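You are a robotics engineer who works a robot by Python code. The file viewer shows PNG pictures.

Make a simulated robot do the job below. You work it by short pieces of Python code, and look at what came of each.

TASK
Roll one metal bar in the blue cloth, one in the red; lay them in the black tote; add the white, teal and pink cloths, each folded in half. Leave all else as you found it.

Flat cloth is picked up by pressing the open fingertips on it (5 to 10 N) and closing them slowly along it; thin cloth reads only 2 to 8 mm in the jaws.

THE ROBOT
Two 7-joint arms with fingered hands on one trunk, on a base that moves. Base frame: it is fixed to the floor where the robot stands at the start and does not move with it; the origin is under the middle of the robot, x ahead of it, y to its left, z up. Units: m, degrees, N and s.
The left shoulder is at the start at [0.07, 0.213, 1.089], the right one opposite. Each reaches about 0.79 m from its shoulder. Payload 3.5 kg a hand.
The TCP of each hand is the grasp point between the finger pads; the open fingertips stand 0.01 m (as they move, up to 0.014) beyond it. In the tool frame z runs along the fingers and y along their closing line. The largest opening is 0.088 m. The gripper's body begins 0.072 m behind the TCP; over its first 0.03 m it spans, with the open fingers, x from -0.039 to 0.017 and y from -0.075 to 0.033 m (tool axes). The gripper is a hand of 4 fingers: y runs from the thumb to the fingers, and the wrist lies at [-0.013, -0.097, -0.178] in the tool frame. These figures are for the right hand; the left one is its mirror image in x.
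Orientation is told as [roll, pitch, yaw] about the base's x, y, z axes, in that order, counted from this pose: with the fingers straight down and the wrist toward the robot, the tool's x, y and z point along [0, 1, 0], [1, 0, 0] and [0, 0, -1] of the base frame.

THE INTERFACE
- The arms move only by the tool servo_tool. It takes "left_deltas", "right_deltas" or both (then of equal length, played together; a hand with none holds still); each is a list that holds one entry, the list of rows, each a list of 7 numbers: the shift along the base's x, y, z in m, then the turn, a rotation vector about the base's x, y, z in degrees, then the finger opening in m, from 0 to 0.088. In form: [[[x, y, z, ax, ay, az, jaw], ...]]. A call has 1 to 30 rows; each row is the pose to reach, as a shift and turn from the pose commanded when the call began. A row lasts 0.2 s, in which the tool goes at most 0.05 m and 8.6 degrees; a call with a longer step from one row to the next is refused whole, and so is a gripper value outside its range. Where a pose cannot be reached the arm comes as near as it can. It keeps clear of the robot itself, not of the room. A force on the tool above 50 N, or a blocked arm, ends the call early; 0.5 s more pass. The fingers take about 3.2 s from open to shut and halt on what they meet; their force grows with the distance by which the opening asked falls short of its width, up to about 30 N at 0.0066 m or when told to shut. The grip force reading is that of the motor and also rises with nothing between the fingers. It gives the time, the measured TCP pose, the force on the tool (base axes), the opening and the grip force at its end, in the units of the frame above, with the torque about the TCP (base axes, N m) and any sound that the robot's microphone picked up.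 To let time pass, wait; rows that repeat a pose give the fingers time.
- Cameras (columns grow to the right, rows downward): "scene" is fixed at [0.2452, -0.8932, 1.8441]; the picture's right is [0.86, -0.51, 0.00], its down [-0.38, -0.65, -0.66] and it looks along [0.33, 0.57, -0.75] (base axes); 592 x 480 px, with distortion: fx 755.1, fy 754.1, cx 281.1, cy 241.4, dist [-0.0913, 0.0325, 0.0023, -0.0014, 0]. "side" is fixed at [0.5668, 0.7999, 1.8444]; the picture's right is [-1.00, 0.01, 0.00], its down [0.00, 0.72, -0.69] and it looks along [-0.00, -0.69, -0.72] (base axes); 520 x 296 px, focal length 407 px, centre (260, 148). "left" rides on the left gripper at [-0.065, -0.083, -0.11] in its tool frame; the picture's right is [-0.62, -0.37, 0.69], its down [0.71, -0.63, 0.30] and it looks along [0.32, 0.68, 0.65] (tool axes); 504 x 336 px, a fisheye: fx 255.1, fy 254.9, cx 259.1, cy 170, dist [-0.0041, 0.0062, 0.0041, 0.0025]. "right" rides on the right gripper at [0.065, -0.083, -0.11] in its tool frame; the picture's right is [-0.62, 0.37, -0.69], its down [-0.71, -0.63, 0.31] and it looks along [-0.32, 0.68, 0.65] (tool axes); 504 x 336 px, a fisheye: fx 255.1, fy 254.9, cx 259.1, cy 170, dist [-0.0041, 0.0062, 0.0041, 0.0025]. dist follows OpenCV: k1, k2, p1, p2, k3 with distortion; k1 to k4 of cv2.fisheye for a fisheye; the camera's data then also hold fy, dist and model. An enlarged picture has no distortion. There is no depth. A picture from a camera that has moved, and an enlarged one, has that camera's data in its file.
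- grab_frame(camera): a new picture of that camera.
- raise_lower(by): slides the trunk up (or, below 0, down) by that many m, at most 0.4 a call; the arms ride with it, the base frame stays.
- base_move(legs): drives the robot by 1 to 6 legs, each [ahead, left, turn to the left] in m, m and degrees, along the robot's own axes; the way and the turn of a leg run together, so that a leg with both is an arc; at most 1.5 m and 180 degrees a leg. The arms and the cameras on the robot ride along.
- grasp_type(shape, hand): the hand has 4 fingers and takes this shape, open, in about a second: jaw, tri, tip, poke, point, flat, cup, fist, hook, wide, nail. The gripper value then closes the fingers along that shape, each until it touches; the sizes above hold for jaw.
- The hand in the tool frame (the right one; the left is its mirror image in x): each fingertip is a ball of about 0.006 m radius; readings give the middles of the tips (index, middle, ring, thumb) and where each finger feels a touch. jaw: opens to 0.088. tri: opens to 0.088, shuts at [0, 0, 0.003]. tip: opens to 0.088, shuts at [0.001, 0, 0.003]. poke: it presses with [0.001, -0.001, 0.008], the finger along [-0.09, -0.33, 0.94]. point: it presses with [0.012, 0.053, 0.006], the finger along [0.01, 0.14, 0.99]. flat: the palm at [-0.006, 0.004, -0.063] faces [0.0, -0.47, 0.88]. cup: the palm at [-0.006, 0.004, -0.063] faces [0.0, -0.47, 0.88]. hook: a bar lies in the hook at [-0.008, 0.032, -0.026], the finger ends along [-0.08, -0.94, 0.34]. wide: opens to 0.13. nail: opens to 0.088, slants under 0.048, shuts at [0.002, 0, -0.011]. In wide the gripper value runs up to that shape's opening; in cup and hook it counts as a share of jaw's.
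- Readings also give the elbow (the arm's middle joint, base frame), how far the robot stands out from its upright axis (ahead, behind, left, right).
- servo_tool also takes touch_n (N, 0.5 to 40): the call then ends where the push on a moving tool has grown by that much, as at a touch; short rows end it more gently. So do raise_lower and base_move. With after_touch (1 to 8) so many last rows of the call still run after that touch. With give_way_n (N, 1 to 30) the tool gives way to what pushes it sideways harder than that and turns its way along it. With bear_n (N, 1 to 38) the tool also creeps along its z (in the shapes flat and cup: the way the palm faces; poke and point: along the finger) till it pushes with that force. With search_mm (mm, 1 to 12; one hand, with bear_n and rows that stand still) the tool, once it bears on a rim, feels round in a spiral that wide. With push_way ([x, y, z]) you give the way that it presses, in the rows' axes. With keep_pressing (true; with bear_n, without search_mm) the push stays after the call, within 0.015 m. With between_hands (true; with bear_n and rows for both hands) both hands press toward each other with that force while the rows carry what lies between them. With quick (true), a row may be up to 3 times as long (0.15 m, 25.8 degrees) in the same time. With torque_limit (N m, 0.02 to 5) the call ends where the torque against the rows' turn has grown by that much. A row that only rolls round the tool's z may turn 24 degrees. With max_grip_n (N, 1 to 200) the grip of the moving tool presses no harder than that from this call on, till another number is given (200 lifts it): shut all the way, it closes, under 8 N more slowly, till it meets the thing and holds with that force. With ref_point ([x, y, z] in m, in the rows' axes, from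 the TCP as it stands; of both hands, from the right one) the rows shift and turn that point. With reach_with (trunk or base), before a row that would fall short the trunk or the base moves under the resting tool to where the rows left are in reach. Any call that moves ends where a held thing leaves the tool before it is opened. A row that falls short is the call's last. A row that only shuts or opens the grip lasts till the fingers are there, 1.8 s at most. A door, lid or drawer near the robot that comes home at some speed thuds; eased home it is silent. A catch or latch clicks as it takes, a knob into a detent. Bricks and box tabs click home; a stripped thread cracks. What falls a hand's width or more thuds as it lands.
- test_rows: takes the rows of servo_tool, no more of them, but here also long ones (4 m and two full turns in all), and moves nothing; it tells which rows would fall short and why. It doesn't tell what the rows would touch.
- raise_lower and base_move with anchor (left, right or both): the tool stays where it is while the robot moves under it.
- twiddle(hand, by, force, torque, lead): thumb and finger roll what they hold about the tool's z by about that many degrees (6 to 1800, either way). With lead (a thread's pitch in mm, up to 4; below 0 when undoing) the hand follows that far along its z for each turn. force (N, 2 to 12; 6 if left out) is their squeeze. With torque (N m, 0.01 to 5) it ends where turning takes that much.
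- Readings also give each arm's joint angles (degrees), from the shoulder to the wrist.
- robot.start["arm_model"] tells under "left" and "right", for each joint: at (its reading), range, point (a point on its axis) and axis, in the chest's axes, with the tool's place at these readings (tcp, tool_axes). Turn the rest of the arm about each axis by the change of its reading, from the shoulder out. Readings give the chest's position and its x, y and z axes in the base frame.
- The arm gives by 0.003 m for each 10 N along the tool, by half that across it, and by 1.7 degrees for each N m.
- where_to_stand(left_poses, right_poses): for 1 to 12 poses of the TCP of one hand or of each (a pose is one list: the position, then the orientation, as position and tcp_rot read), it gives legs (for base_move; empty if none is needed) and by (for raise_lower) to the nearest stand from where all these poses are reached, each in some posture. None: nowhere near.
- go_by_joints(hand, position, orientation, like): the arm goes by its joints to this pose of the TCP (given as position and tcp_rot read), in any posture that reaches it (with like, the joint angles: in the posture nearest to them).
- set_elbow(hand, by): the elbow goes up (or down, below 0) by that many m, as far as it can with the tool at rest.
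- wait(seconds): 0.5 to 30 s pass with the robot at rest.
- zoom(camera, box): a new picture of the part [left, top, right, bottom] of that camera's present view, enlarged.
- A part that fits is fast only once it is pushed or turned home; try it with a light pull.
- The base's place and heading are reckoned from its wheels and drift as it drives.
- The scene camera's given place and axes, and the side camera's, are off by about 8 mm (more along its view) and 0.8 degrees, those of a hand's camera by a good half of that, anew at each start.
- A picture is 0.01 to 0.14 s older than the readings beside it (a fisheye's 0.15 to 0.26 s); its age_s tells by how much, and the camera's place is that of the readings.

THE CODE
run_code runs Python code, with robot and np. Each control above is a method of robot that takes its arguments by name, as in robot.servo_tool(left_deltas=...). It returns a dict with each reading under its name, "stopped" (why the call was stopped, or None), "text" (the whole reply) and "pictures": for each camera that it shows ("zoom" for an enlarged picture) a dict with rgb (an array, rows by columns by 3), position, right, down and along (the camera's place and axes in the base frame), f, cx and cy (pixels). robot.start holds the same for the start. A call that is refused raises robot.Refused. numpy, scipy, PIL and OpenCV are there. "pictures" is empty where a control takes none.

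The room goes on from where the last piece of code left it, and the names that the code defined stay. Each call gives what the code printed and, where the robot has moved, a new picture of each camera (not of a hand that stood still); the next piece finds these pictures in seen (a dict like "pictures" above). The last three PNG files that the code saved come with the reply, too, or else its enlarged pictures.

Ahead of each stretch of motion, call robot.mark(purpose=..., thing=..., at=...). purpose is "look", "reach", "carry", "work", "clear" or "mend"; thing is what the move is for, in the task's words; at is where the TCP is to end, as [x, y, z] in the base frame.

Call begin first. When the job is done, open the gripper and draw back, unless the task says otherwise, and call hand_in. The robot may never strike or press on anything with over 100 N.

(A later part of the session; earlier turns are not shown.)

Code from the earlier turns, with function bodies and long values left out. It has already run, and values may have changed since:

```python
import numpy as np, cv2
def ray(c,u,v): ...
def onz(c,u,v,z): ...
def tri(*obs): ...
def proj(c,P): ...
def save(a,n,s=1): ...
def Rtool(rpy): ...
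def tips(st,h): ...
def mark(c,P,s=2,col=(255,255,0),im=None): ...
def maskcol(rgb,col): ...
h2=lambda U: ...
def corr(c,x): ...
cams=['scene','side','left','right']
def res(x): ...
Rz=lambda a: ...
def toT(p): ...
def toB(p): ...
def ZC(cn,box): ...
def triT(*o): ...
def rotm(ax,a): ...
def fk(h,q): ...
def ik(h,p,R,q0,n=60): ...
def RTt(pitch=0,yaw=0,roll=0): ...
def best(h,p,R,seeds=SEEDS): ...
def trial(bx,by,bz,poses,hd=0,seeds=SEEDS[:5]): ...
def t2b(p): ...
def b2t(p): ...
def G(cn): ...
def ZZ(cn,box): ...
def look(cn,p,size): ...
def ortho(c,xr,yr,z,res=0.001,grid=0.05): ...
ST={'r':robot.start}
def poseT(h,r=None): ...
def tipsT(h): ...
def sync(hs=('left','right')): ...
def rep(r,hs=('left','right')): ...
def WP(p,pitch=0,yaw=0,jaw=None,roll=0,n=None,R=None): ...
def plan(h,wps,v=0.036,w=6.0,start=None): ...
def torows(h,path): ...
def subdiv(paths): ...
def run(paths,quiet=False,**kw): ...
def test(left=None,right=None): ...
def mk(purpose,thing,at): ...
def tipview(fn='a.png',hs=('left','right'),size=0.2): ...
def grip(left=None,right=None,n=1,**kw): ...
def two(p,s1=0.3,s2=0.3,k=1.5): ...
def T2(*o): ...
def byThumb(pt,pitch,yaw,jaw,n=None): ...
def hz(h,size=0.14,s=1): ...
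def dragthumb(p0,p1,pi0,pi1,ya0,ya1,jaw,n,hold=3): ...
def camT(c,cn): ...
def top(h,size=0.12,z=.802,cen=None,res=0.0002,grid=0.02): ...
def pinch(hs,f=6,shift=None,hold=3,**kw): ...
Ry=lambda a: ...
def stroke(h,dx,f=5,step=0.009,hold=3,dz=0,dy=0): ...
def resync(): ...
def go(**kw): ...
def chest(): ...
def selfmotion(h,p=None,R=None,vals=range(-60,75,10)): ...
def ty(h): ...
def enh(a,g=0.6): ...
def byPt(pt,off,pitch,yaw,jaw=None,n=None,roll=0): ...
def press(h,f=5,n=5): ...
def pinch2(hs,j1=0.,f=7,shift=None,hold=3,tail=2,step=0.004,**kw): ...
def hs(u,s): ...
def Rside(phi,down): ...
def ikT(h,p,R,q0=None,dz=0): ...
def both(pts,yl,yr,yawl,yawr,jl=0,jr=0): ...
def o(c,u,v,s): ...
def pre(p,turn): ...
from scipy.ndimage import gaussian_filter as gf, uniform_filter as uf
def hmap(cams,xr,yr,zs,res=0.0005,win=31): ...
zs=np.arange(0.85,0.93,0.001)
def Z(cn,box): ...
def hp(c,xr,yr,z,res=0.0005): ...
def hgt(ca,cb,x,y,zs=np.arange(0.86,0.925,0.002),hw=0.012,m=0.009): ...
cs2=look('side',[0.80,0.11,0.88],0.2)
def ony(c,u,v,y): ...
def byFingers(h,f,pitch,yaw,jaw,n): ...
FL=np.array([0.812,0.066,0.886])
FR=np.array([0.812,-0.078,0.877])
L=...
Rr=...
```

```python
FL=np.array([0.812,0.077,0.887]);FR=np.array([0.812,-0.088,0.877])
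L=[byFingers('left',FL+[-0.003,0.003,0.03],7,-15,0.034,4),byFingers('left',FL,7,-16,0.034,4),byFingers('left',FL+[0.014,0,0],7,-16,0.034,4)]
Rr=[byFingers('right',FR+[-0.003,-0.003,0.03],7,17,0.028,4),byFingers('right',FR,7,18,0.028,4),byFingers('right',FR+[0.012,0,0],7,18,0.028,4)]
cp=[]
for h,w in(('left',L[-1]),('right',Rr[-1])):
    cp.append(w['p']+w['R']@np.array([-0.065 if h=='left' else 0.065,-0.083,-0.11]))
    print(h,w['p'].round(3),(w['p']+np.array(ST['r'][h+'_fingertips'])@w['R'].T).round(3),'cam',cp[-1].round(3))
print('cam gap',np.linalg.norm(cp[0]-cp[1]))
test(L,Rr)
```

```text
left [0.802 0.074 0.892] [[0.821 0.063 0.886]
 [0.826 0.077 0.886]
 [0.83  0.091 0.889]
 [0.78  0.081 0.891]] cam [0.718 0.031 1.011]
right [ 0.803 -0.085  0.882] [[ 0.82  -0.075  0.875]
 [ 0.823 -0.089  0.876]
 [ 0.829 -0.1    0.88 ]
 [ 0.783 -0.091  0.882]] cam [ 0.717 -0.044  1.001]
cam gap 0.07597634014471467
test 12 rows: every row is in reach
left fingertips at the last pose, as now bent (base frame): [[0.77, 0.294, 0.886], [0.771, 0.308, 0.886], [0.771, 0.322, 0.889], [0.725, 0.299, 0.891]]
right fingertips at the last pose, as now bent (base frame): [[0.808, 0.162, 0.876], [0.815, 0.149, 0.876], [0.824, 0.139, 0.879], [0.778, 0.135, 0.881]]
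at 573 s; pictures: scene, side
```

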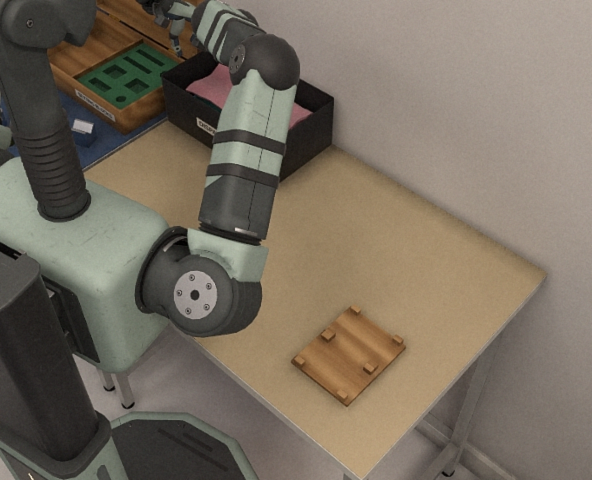

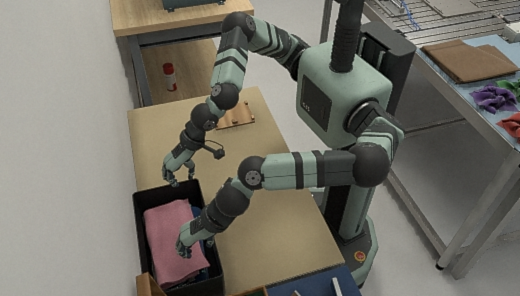

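```python
Rr=[byFingers('right',FR+[-0.003,-0.003,0.03],7,20,0.028,4),byFingers('right',FR,7,22,0.028,4),byFingers('right',FR+[0.012,0,0],7,22,0.028,4)]
s0=look('side',[0.81,0.0,0.89],0.45)
mk('work','pink cloth',L[-1]['p'])
r=go(left=L,right=Rr)
s1=look('side',[0.81,0.0,0.89],0.45)
save(np.vstack([s0['rgb'],s1['rgb']]),'a.png',2)
cl,cr=G('left'),G('right')
save(np.hstack([cl['rgb'],cr['rgb']]),'c.png',1.5)
save(look('side',[0.80,0.11,0.88],0.2)['rgb'],'b.png',2)
```

```text
t 576.8 stopped: None
  left [0.8021 0.0741 0.8914] rpy [  0.2   6.9 -16.2] F [-0.4 -1.  -0.7] M [0.12, -0.05, 0.06] w 0.0319 gf 0.1 q [112.  25.  50.  63.  39. -23. -68.]
  right [ 0.8031 -0.0868  0.8815] rpy [ 0.1  6.8 21.9] F [0.3 0.2 1. ] M [-0.06, 0.1, 0.01] w 0.0272 gf 0.0 q [115. -12.  43.  60.  42. -17. -16.]
   > left joints allow a turn about the tool's z of: [40.0, -70.0]
   > right joints allow a turn about the tool's z of: [20.0, -70.0]
   > stops so far: 2
at 577 s; pictures: scene, right, left, side, a.png, c.png, b.png
```

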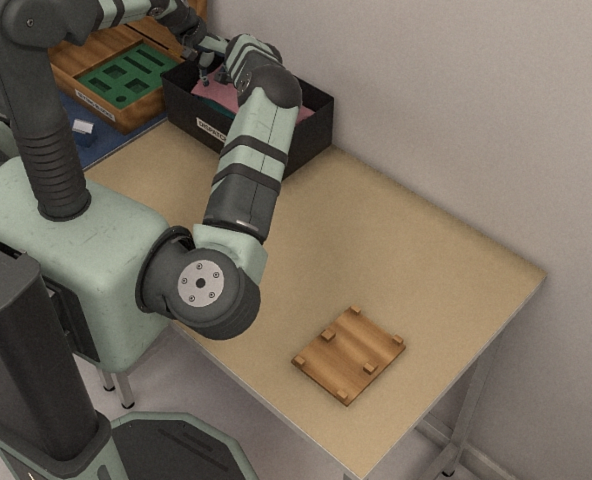

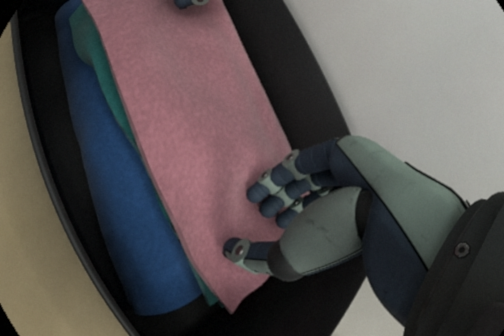

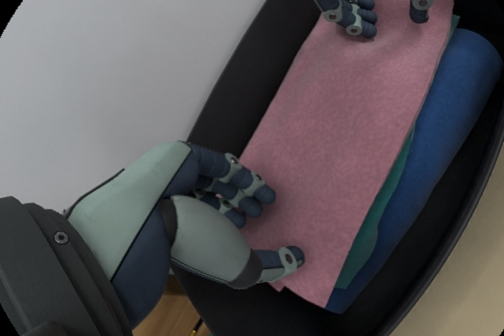

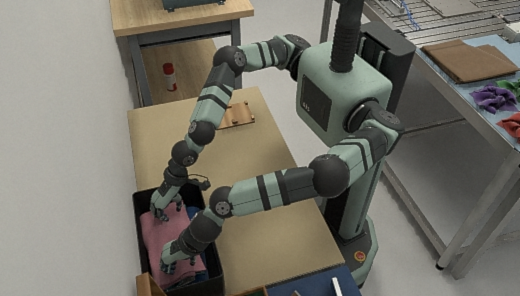

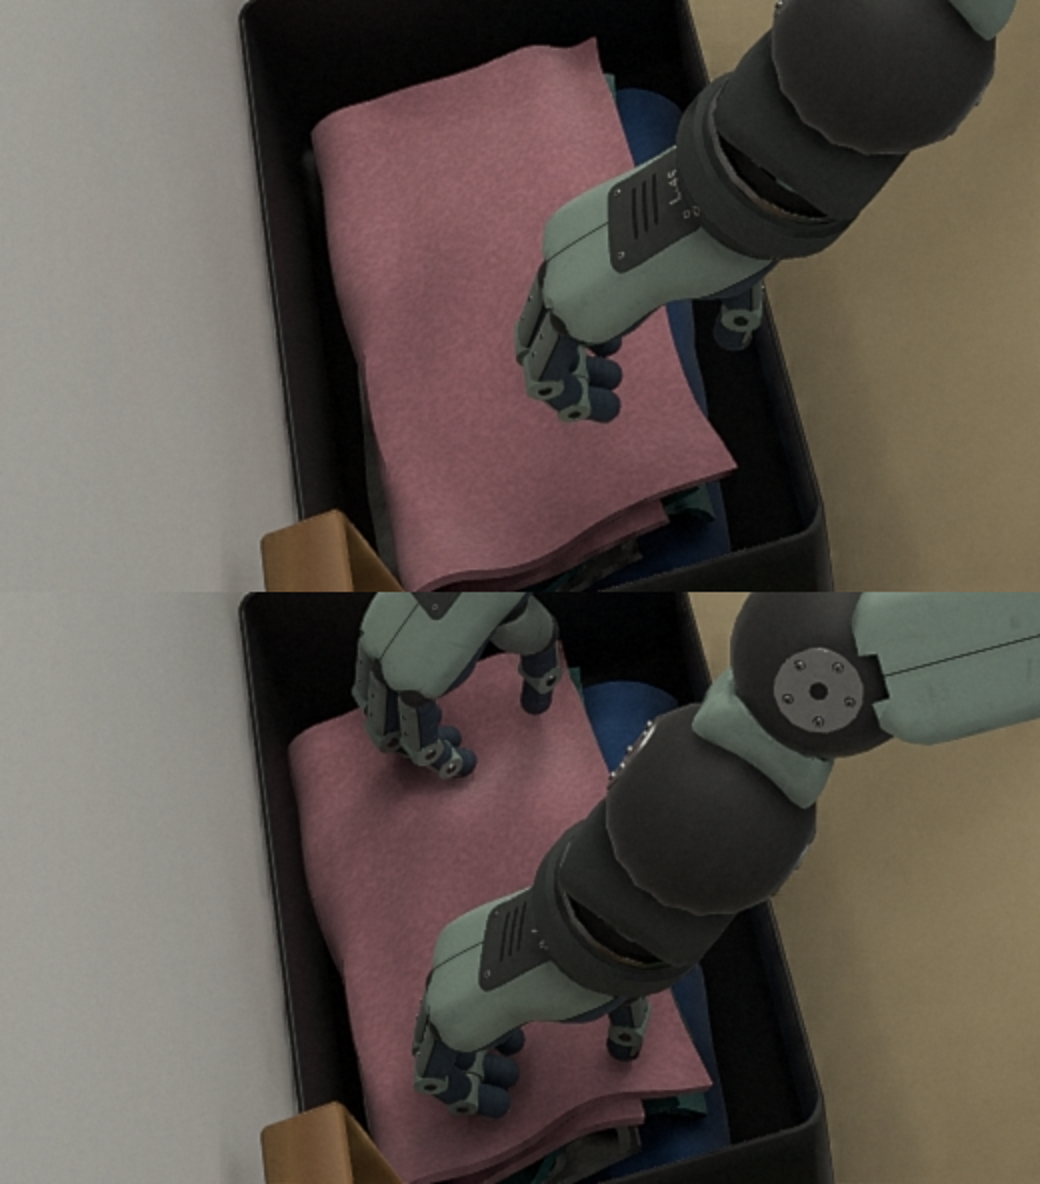

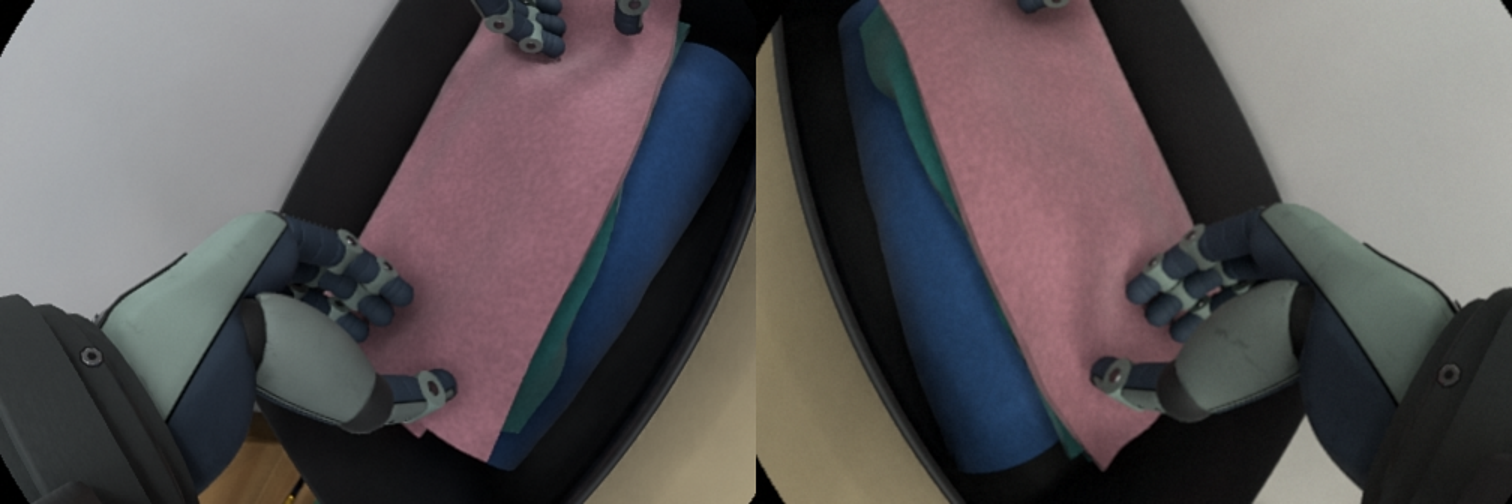

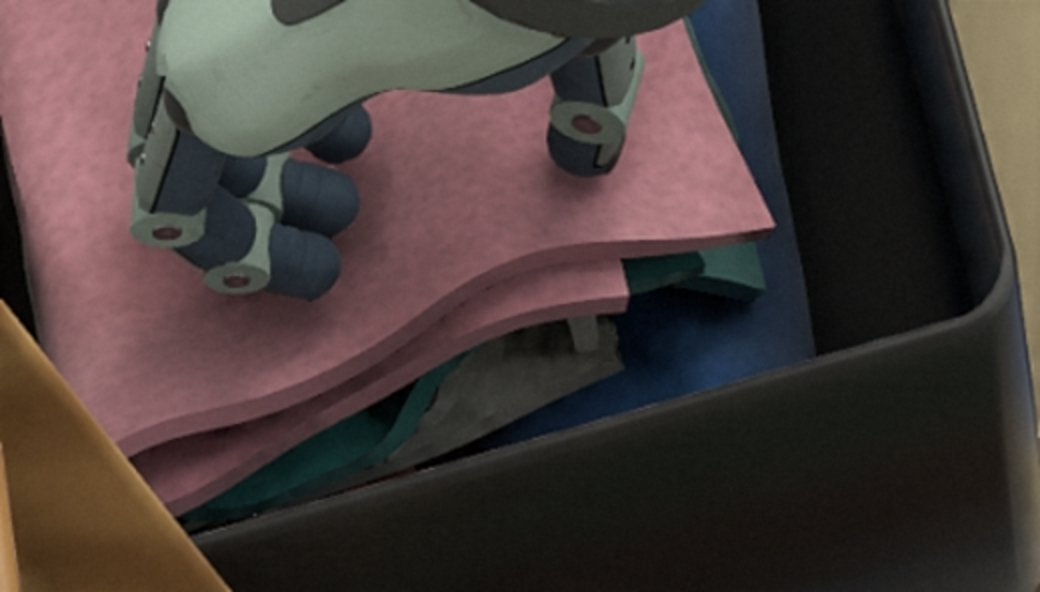

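```python
L=[byFingers('left',FL+[0.002,0,0],7,-16,0.034,4),byFingers('left',FL+[0.002,0,0.03],7,-16,0.034,3),WP([0.76,0.095,0.99],2,-10,0.045,n=4)]
Rr=[byFingers('right',FR+[0.004,0,0],7,22,0.028,4),byFingers('right',FR+[0.004,0,0.03],7,22,0.028,3),WP([0.76,-0.112,0.99],2,14,0.04,n=4)]
mk('clear','pink cloth',[0.76,0.095,0.99])
r=go(left=L,right=Rr)
s1=look('side',[0.81,0.0,0.89],0.45)
save(np.vstack([s0['rgb'],s1['rgb']]),'a.png',2)
cl,cr=G('left'),G('right')
save(np.hstack([cl['rgb'],cr['rgb']]),'c.png',1.5)
save(look('side',[0.80,0.11,0.88],0.2)['rgb'],'b.png',2)
```

```text
t 579.8 stopped: None
  left [0.7605 0.0944 0.9894] rpy [  0.1   2.  -10. ] F [-0.3 -1.1 -0.8] M [0.13, -0.05, 0.08] w 0.0436 gf 0.1 q [127.  37.  54.  79.  48. -18. -63.]
  right [ 0.7618 -0.1124  0.9892] rpy [-0.2  2.2 14. ] F [ 0.2 -0.1  0.3] M [-0.02, 0.04, -0.01] w 0.038 gf 0.1 q [133.  -6.  53.  78.  54. -14.  -5.]
   > left joints allow a turn about the tool's z of: [70.0, -90.0]
   > right joints allow a turn about the tool's z of: [20.0, -110.0]
   > stops so far: 2
at 580 s; pictures: scene, right, left, side, a.png, c.png, b.png
```

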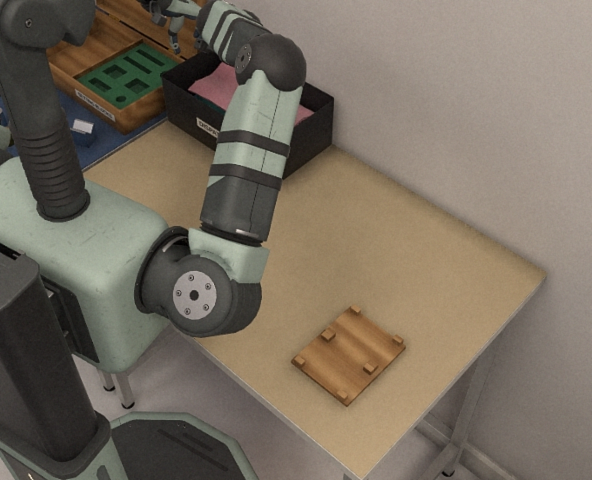

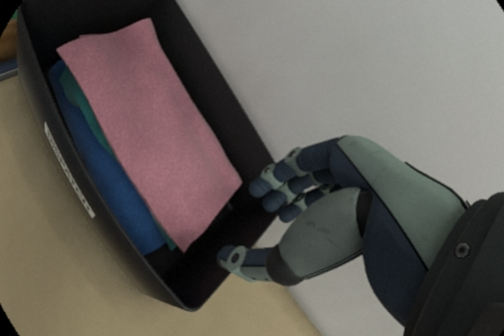

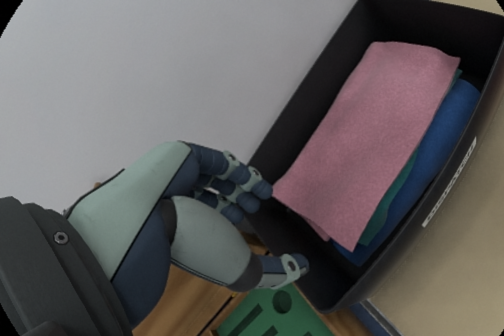

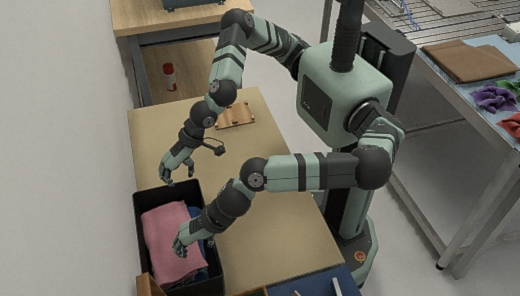

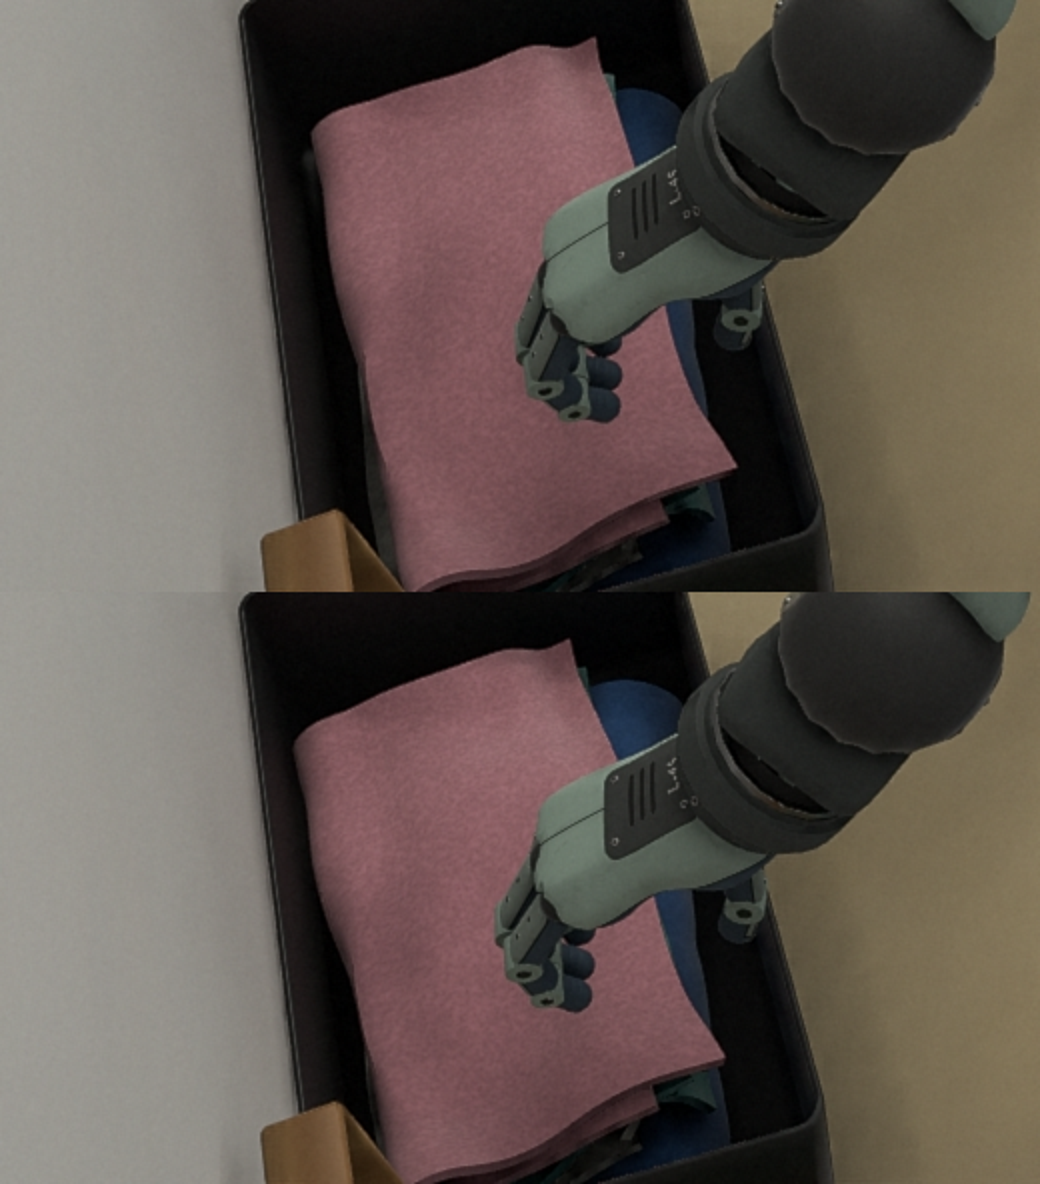

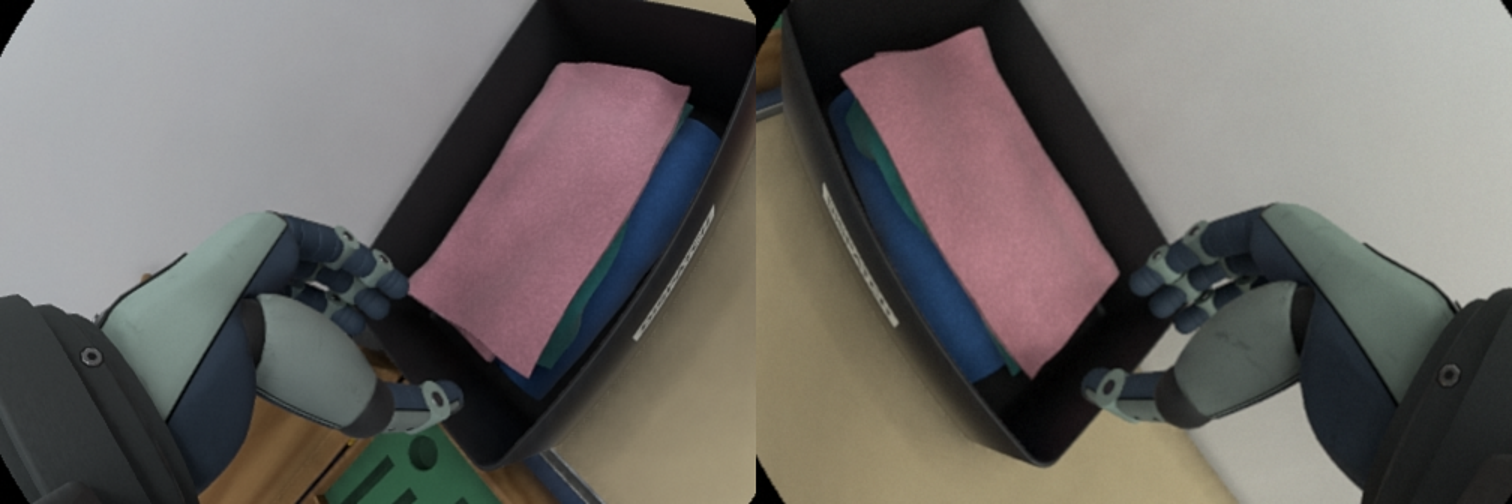

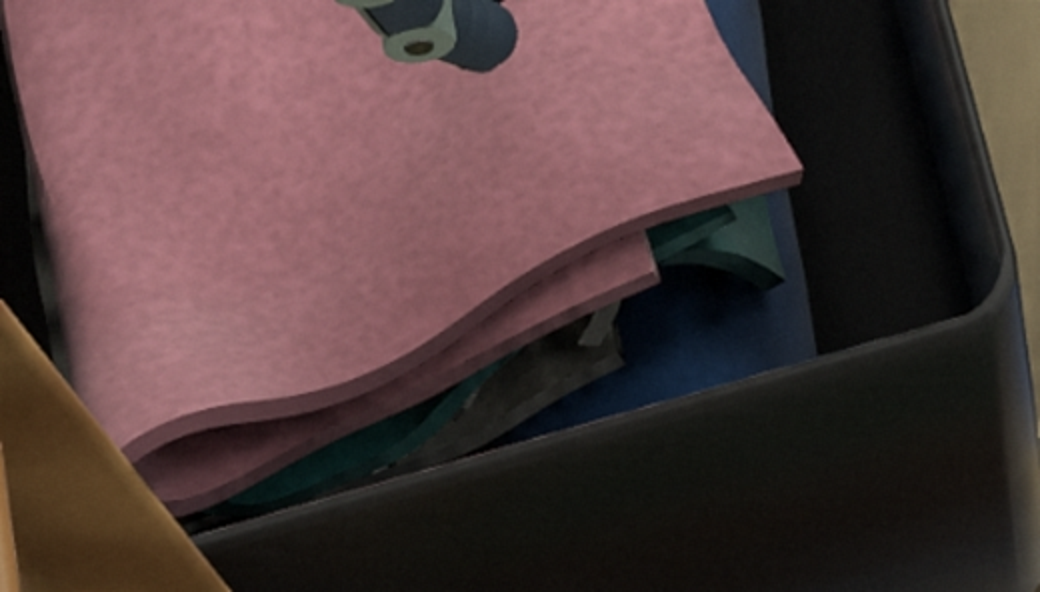

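```python
L=[WP([0.69,0.115,1.03],0,-6,0.07,n=4),WP([0.60,0.14,1.04],0,0,0.088,n=5)]
Rr=[WP([0.70,-0.18,1.03],0,12,0.068,n=4),WP([0.63,-0.29,1.04],0,10,0.088,n=5)]
test(L,Rr)
mk('clear','black tote',[0.60,0.14,1.04])
r=go(left=L,right=Rr)
st=robot.start['pictures']
save(np.hstack([st['scene']['rgb'],G('scene')['rgb']]),'a.png',1.3)
save(np.vstack([st['side']['rgb'],G('side')['rgb']]),'b.png',1.8)
save(look('side',[0.81,0.0,0.87],0.5)['rgb'],'c.png',2)
```

```text
test 9 rows: every row is in reach
left fingertips at the last pose, as now bent (base frame): [[0.564, 0.308, 1.037], [0.56, 0.321, 1.036], [0.556, 0.334, 1.04], [0.508, 0.296, 1.037]]
right fingertips at the last pose, as now bent (base frame): [[0.707, -0.083, 1.036], [0.714, -0.097, 1.036], [0.721, -0.109, 1.04], [0.663, -0.111, 1.037]]
t 582.1 stopped: None
  left [0.6006 0.1396 1.0392] rpy [-0.1 -0.1  0. ] F [-0.3 -0.4 -0.5] M [0.06, -0.06, 0.04] w 0.0876 gf 0.0 q [154.  64.  52. 113.  68. -11. -54.]
  right [ 0.6298 -0.2899  1.04  ] rpy [-0.1 -0.1  9.9] F [ 0.8 -0.1  0.3] M [-0.02, 0.12, 0.02] w 0.0803 gf 0.0 q [158.  27.  62. 133.  64. -11.  14.]
   > left joints allow a turn about the tool's z of: [210.0, -150.0]
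   > right joints allow a turn about the tool's z of: [90.0, -220.0]
   > stops so far: 2
at 585 s; pictures: scene, right, left, side, a.png, b.png, c.png
```

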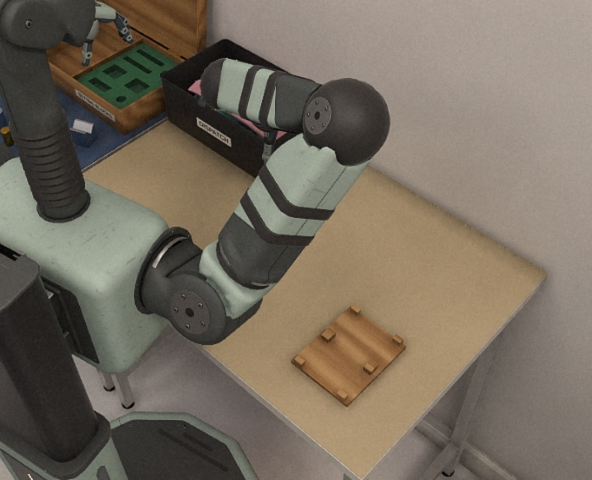

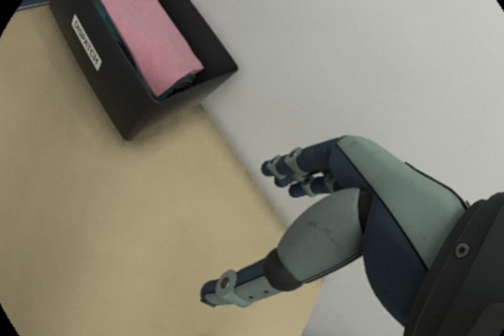

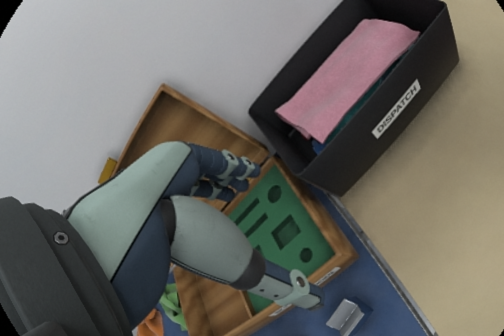

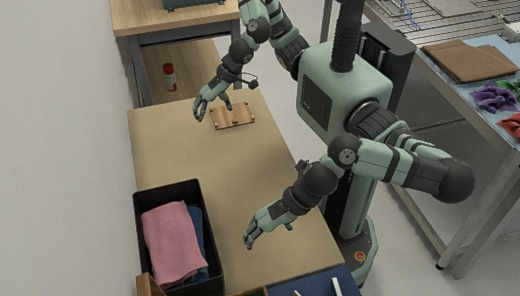

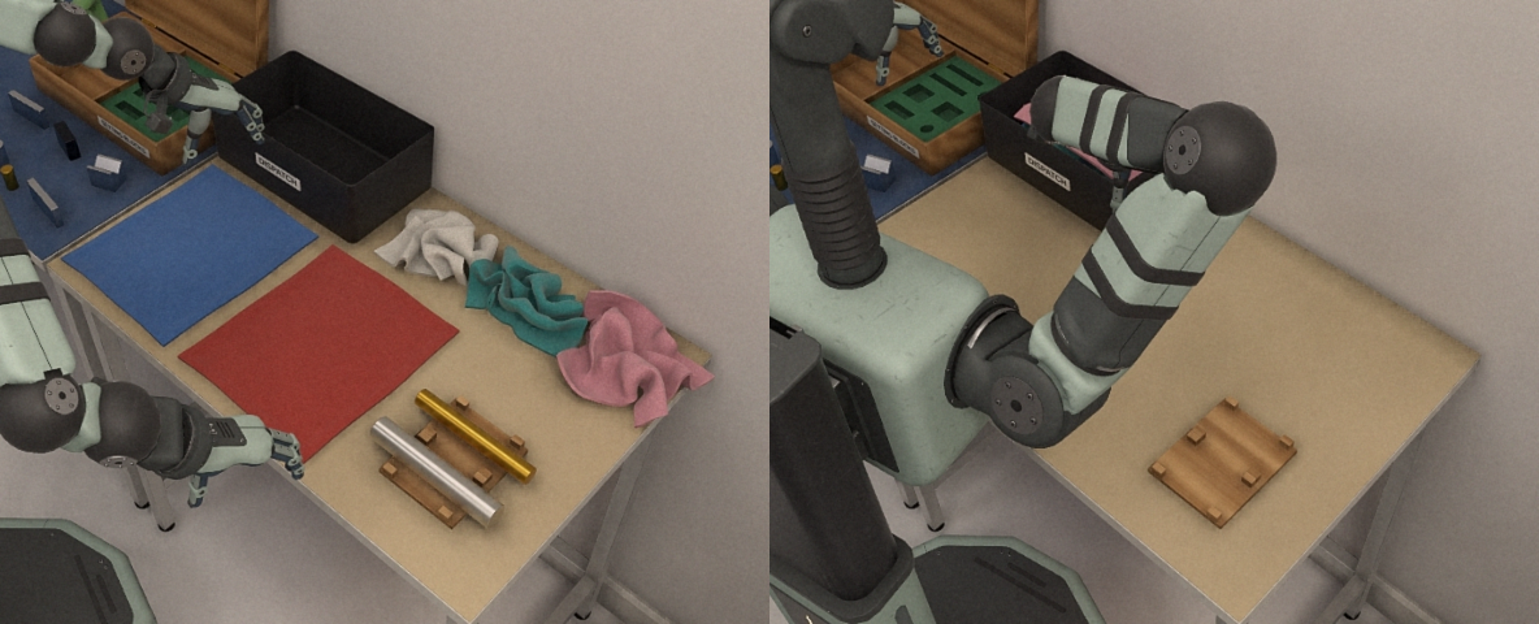

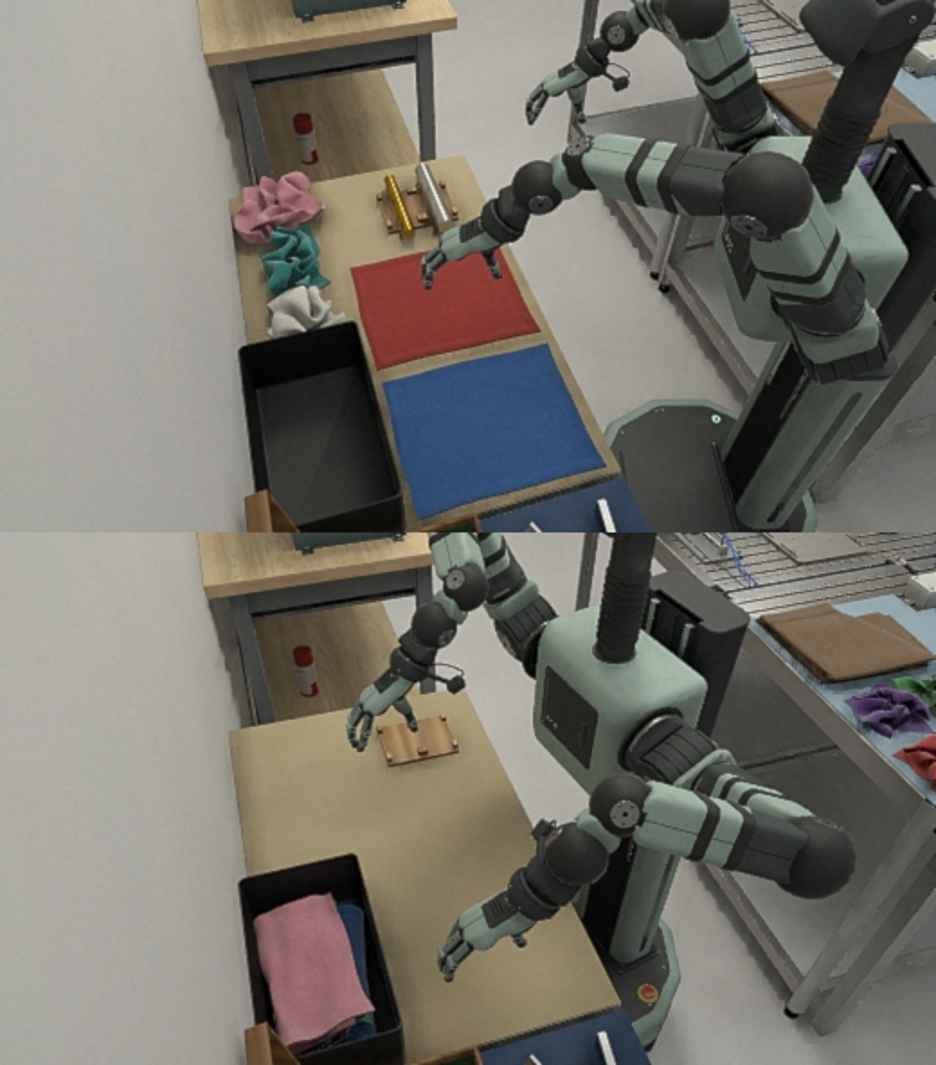

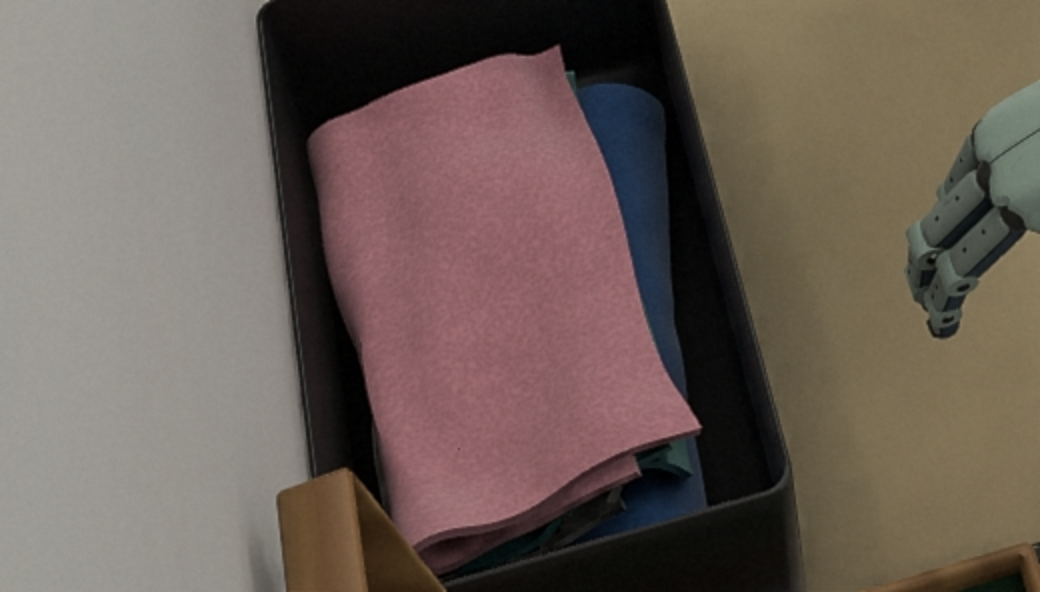

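```python
a=look('right',[0.82,-0.12,0.87],0.2);b=look('left',[0.80,0.09,0.87],0.22)
br=lambda im:(255*(im/255.)**0.6).astype(np.uint8)
save(br(np.hstack([a['rgb'],b['rgb']])),'a.png',1.5)
save(br(look('side',[0.80,0.11,0.87],0.2)['rgb']),'b.png',2)
```

```text
at 589 s; pictures: a.png, b.png
```

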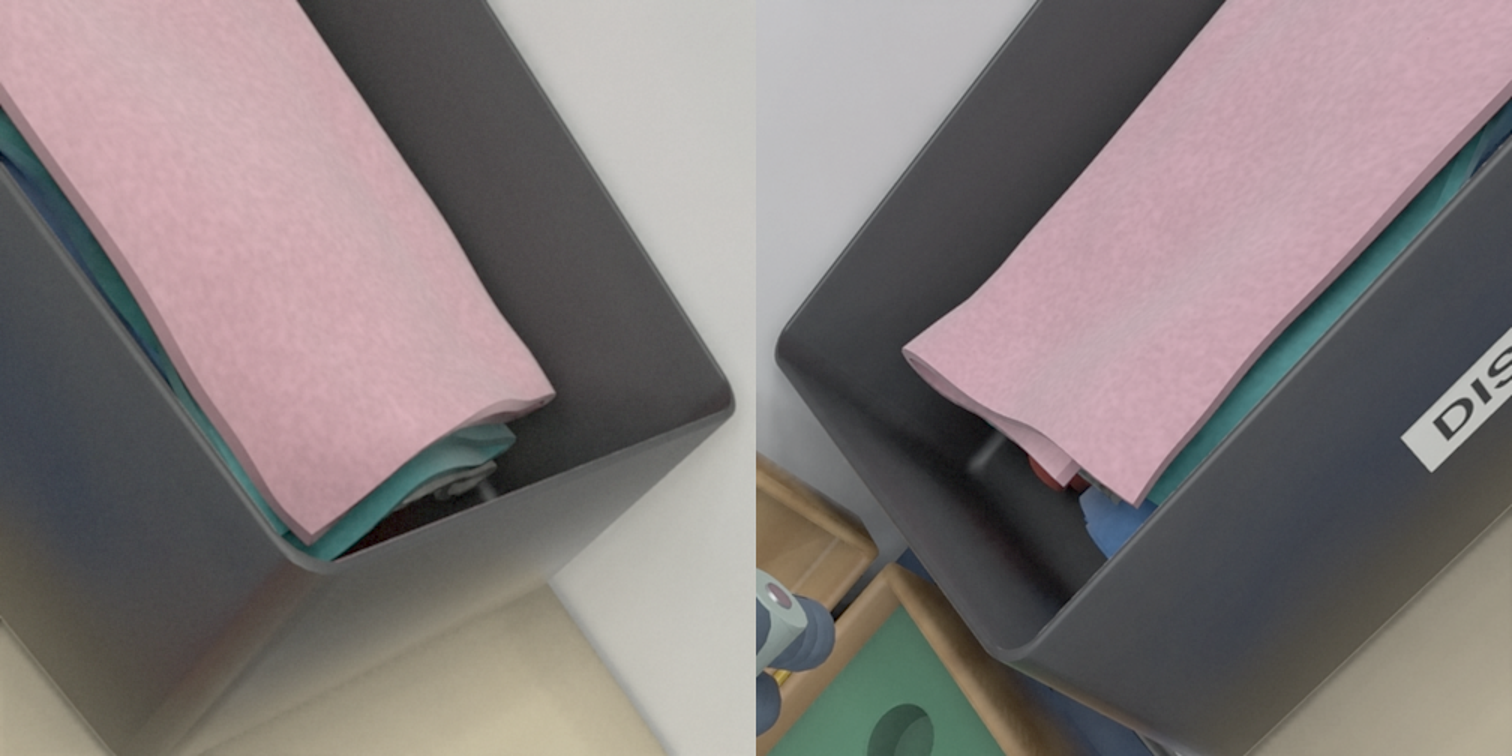

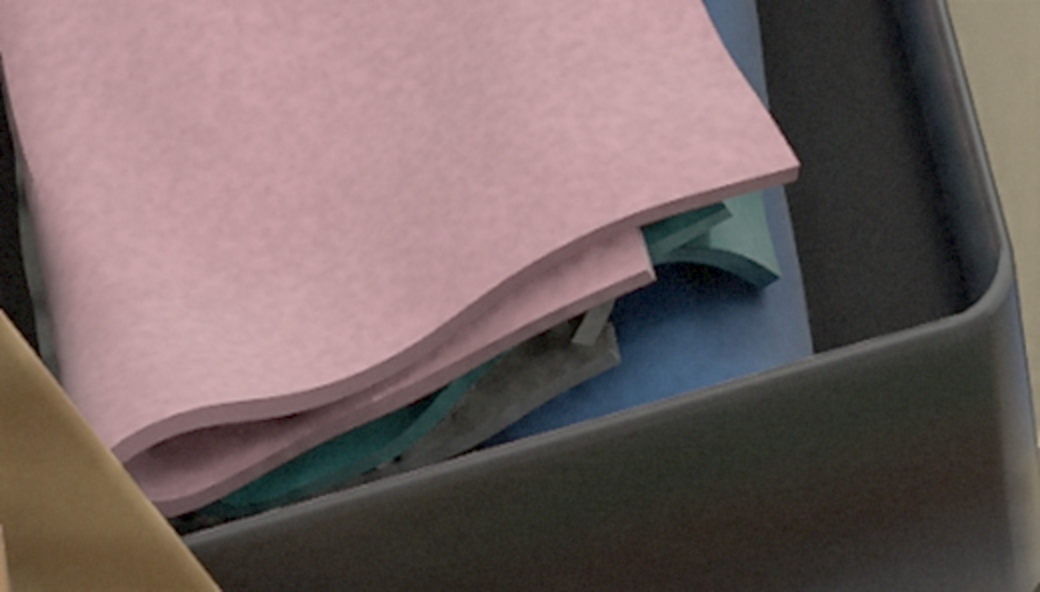

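Request:
hand_in()

```text
Handed in.
```

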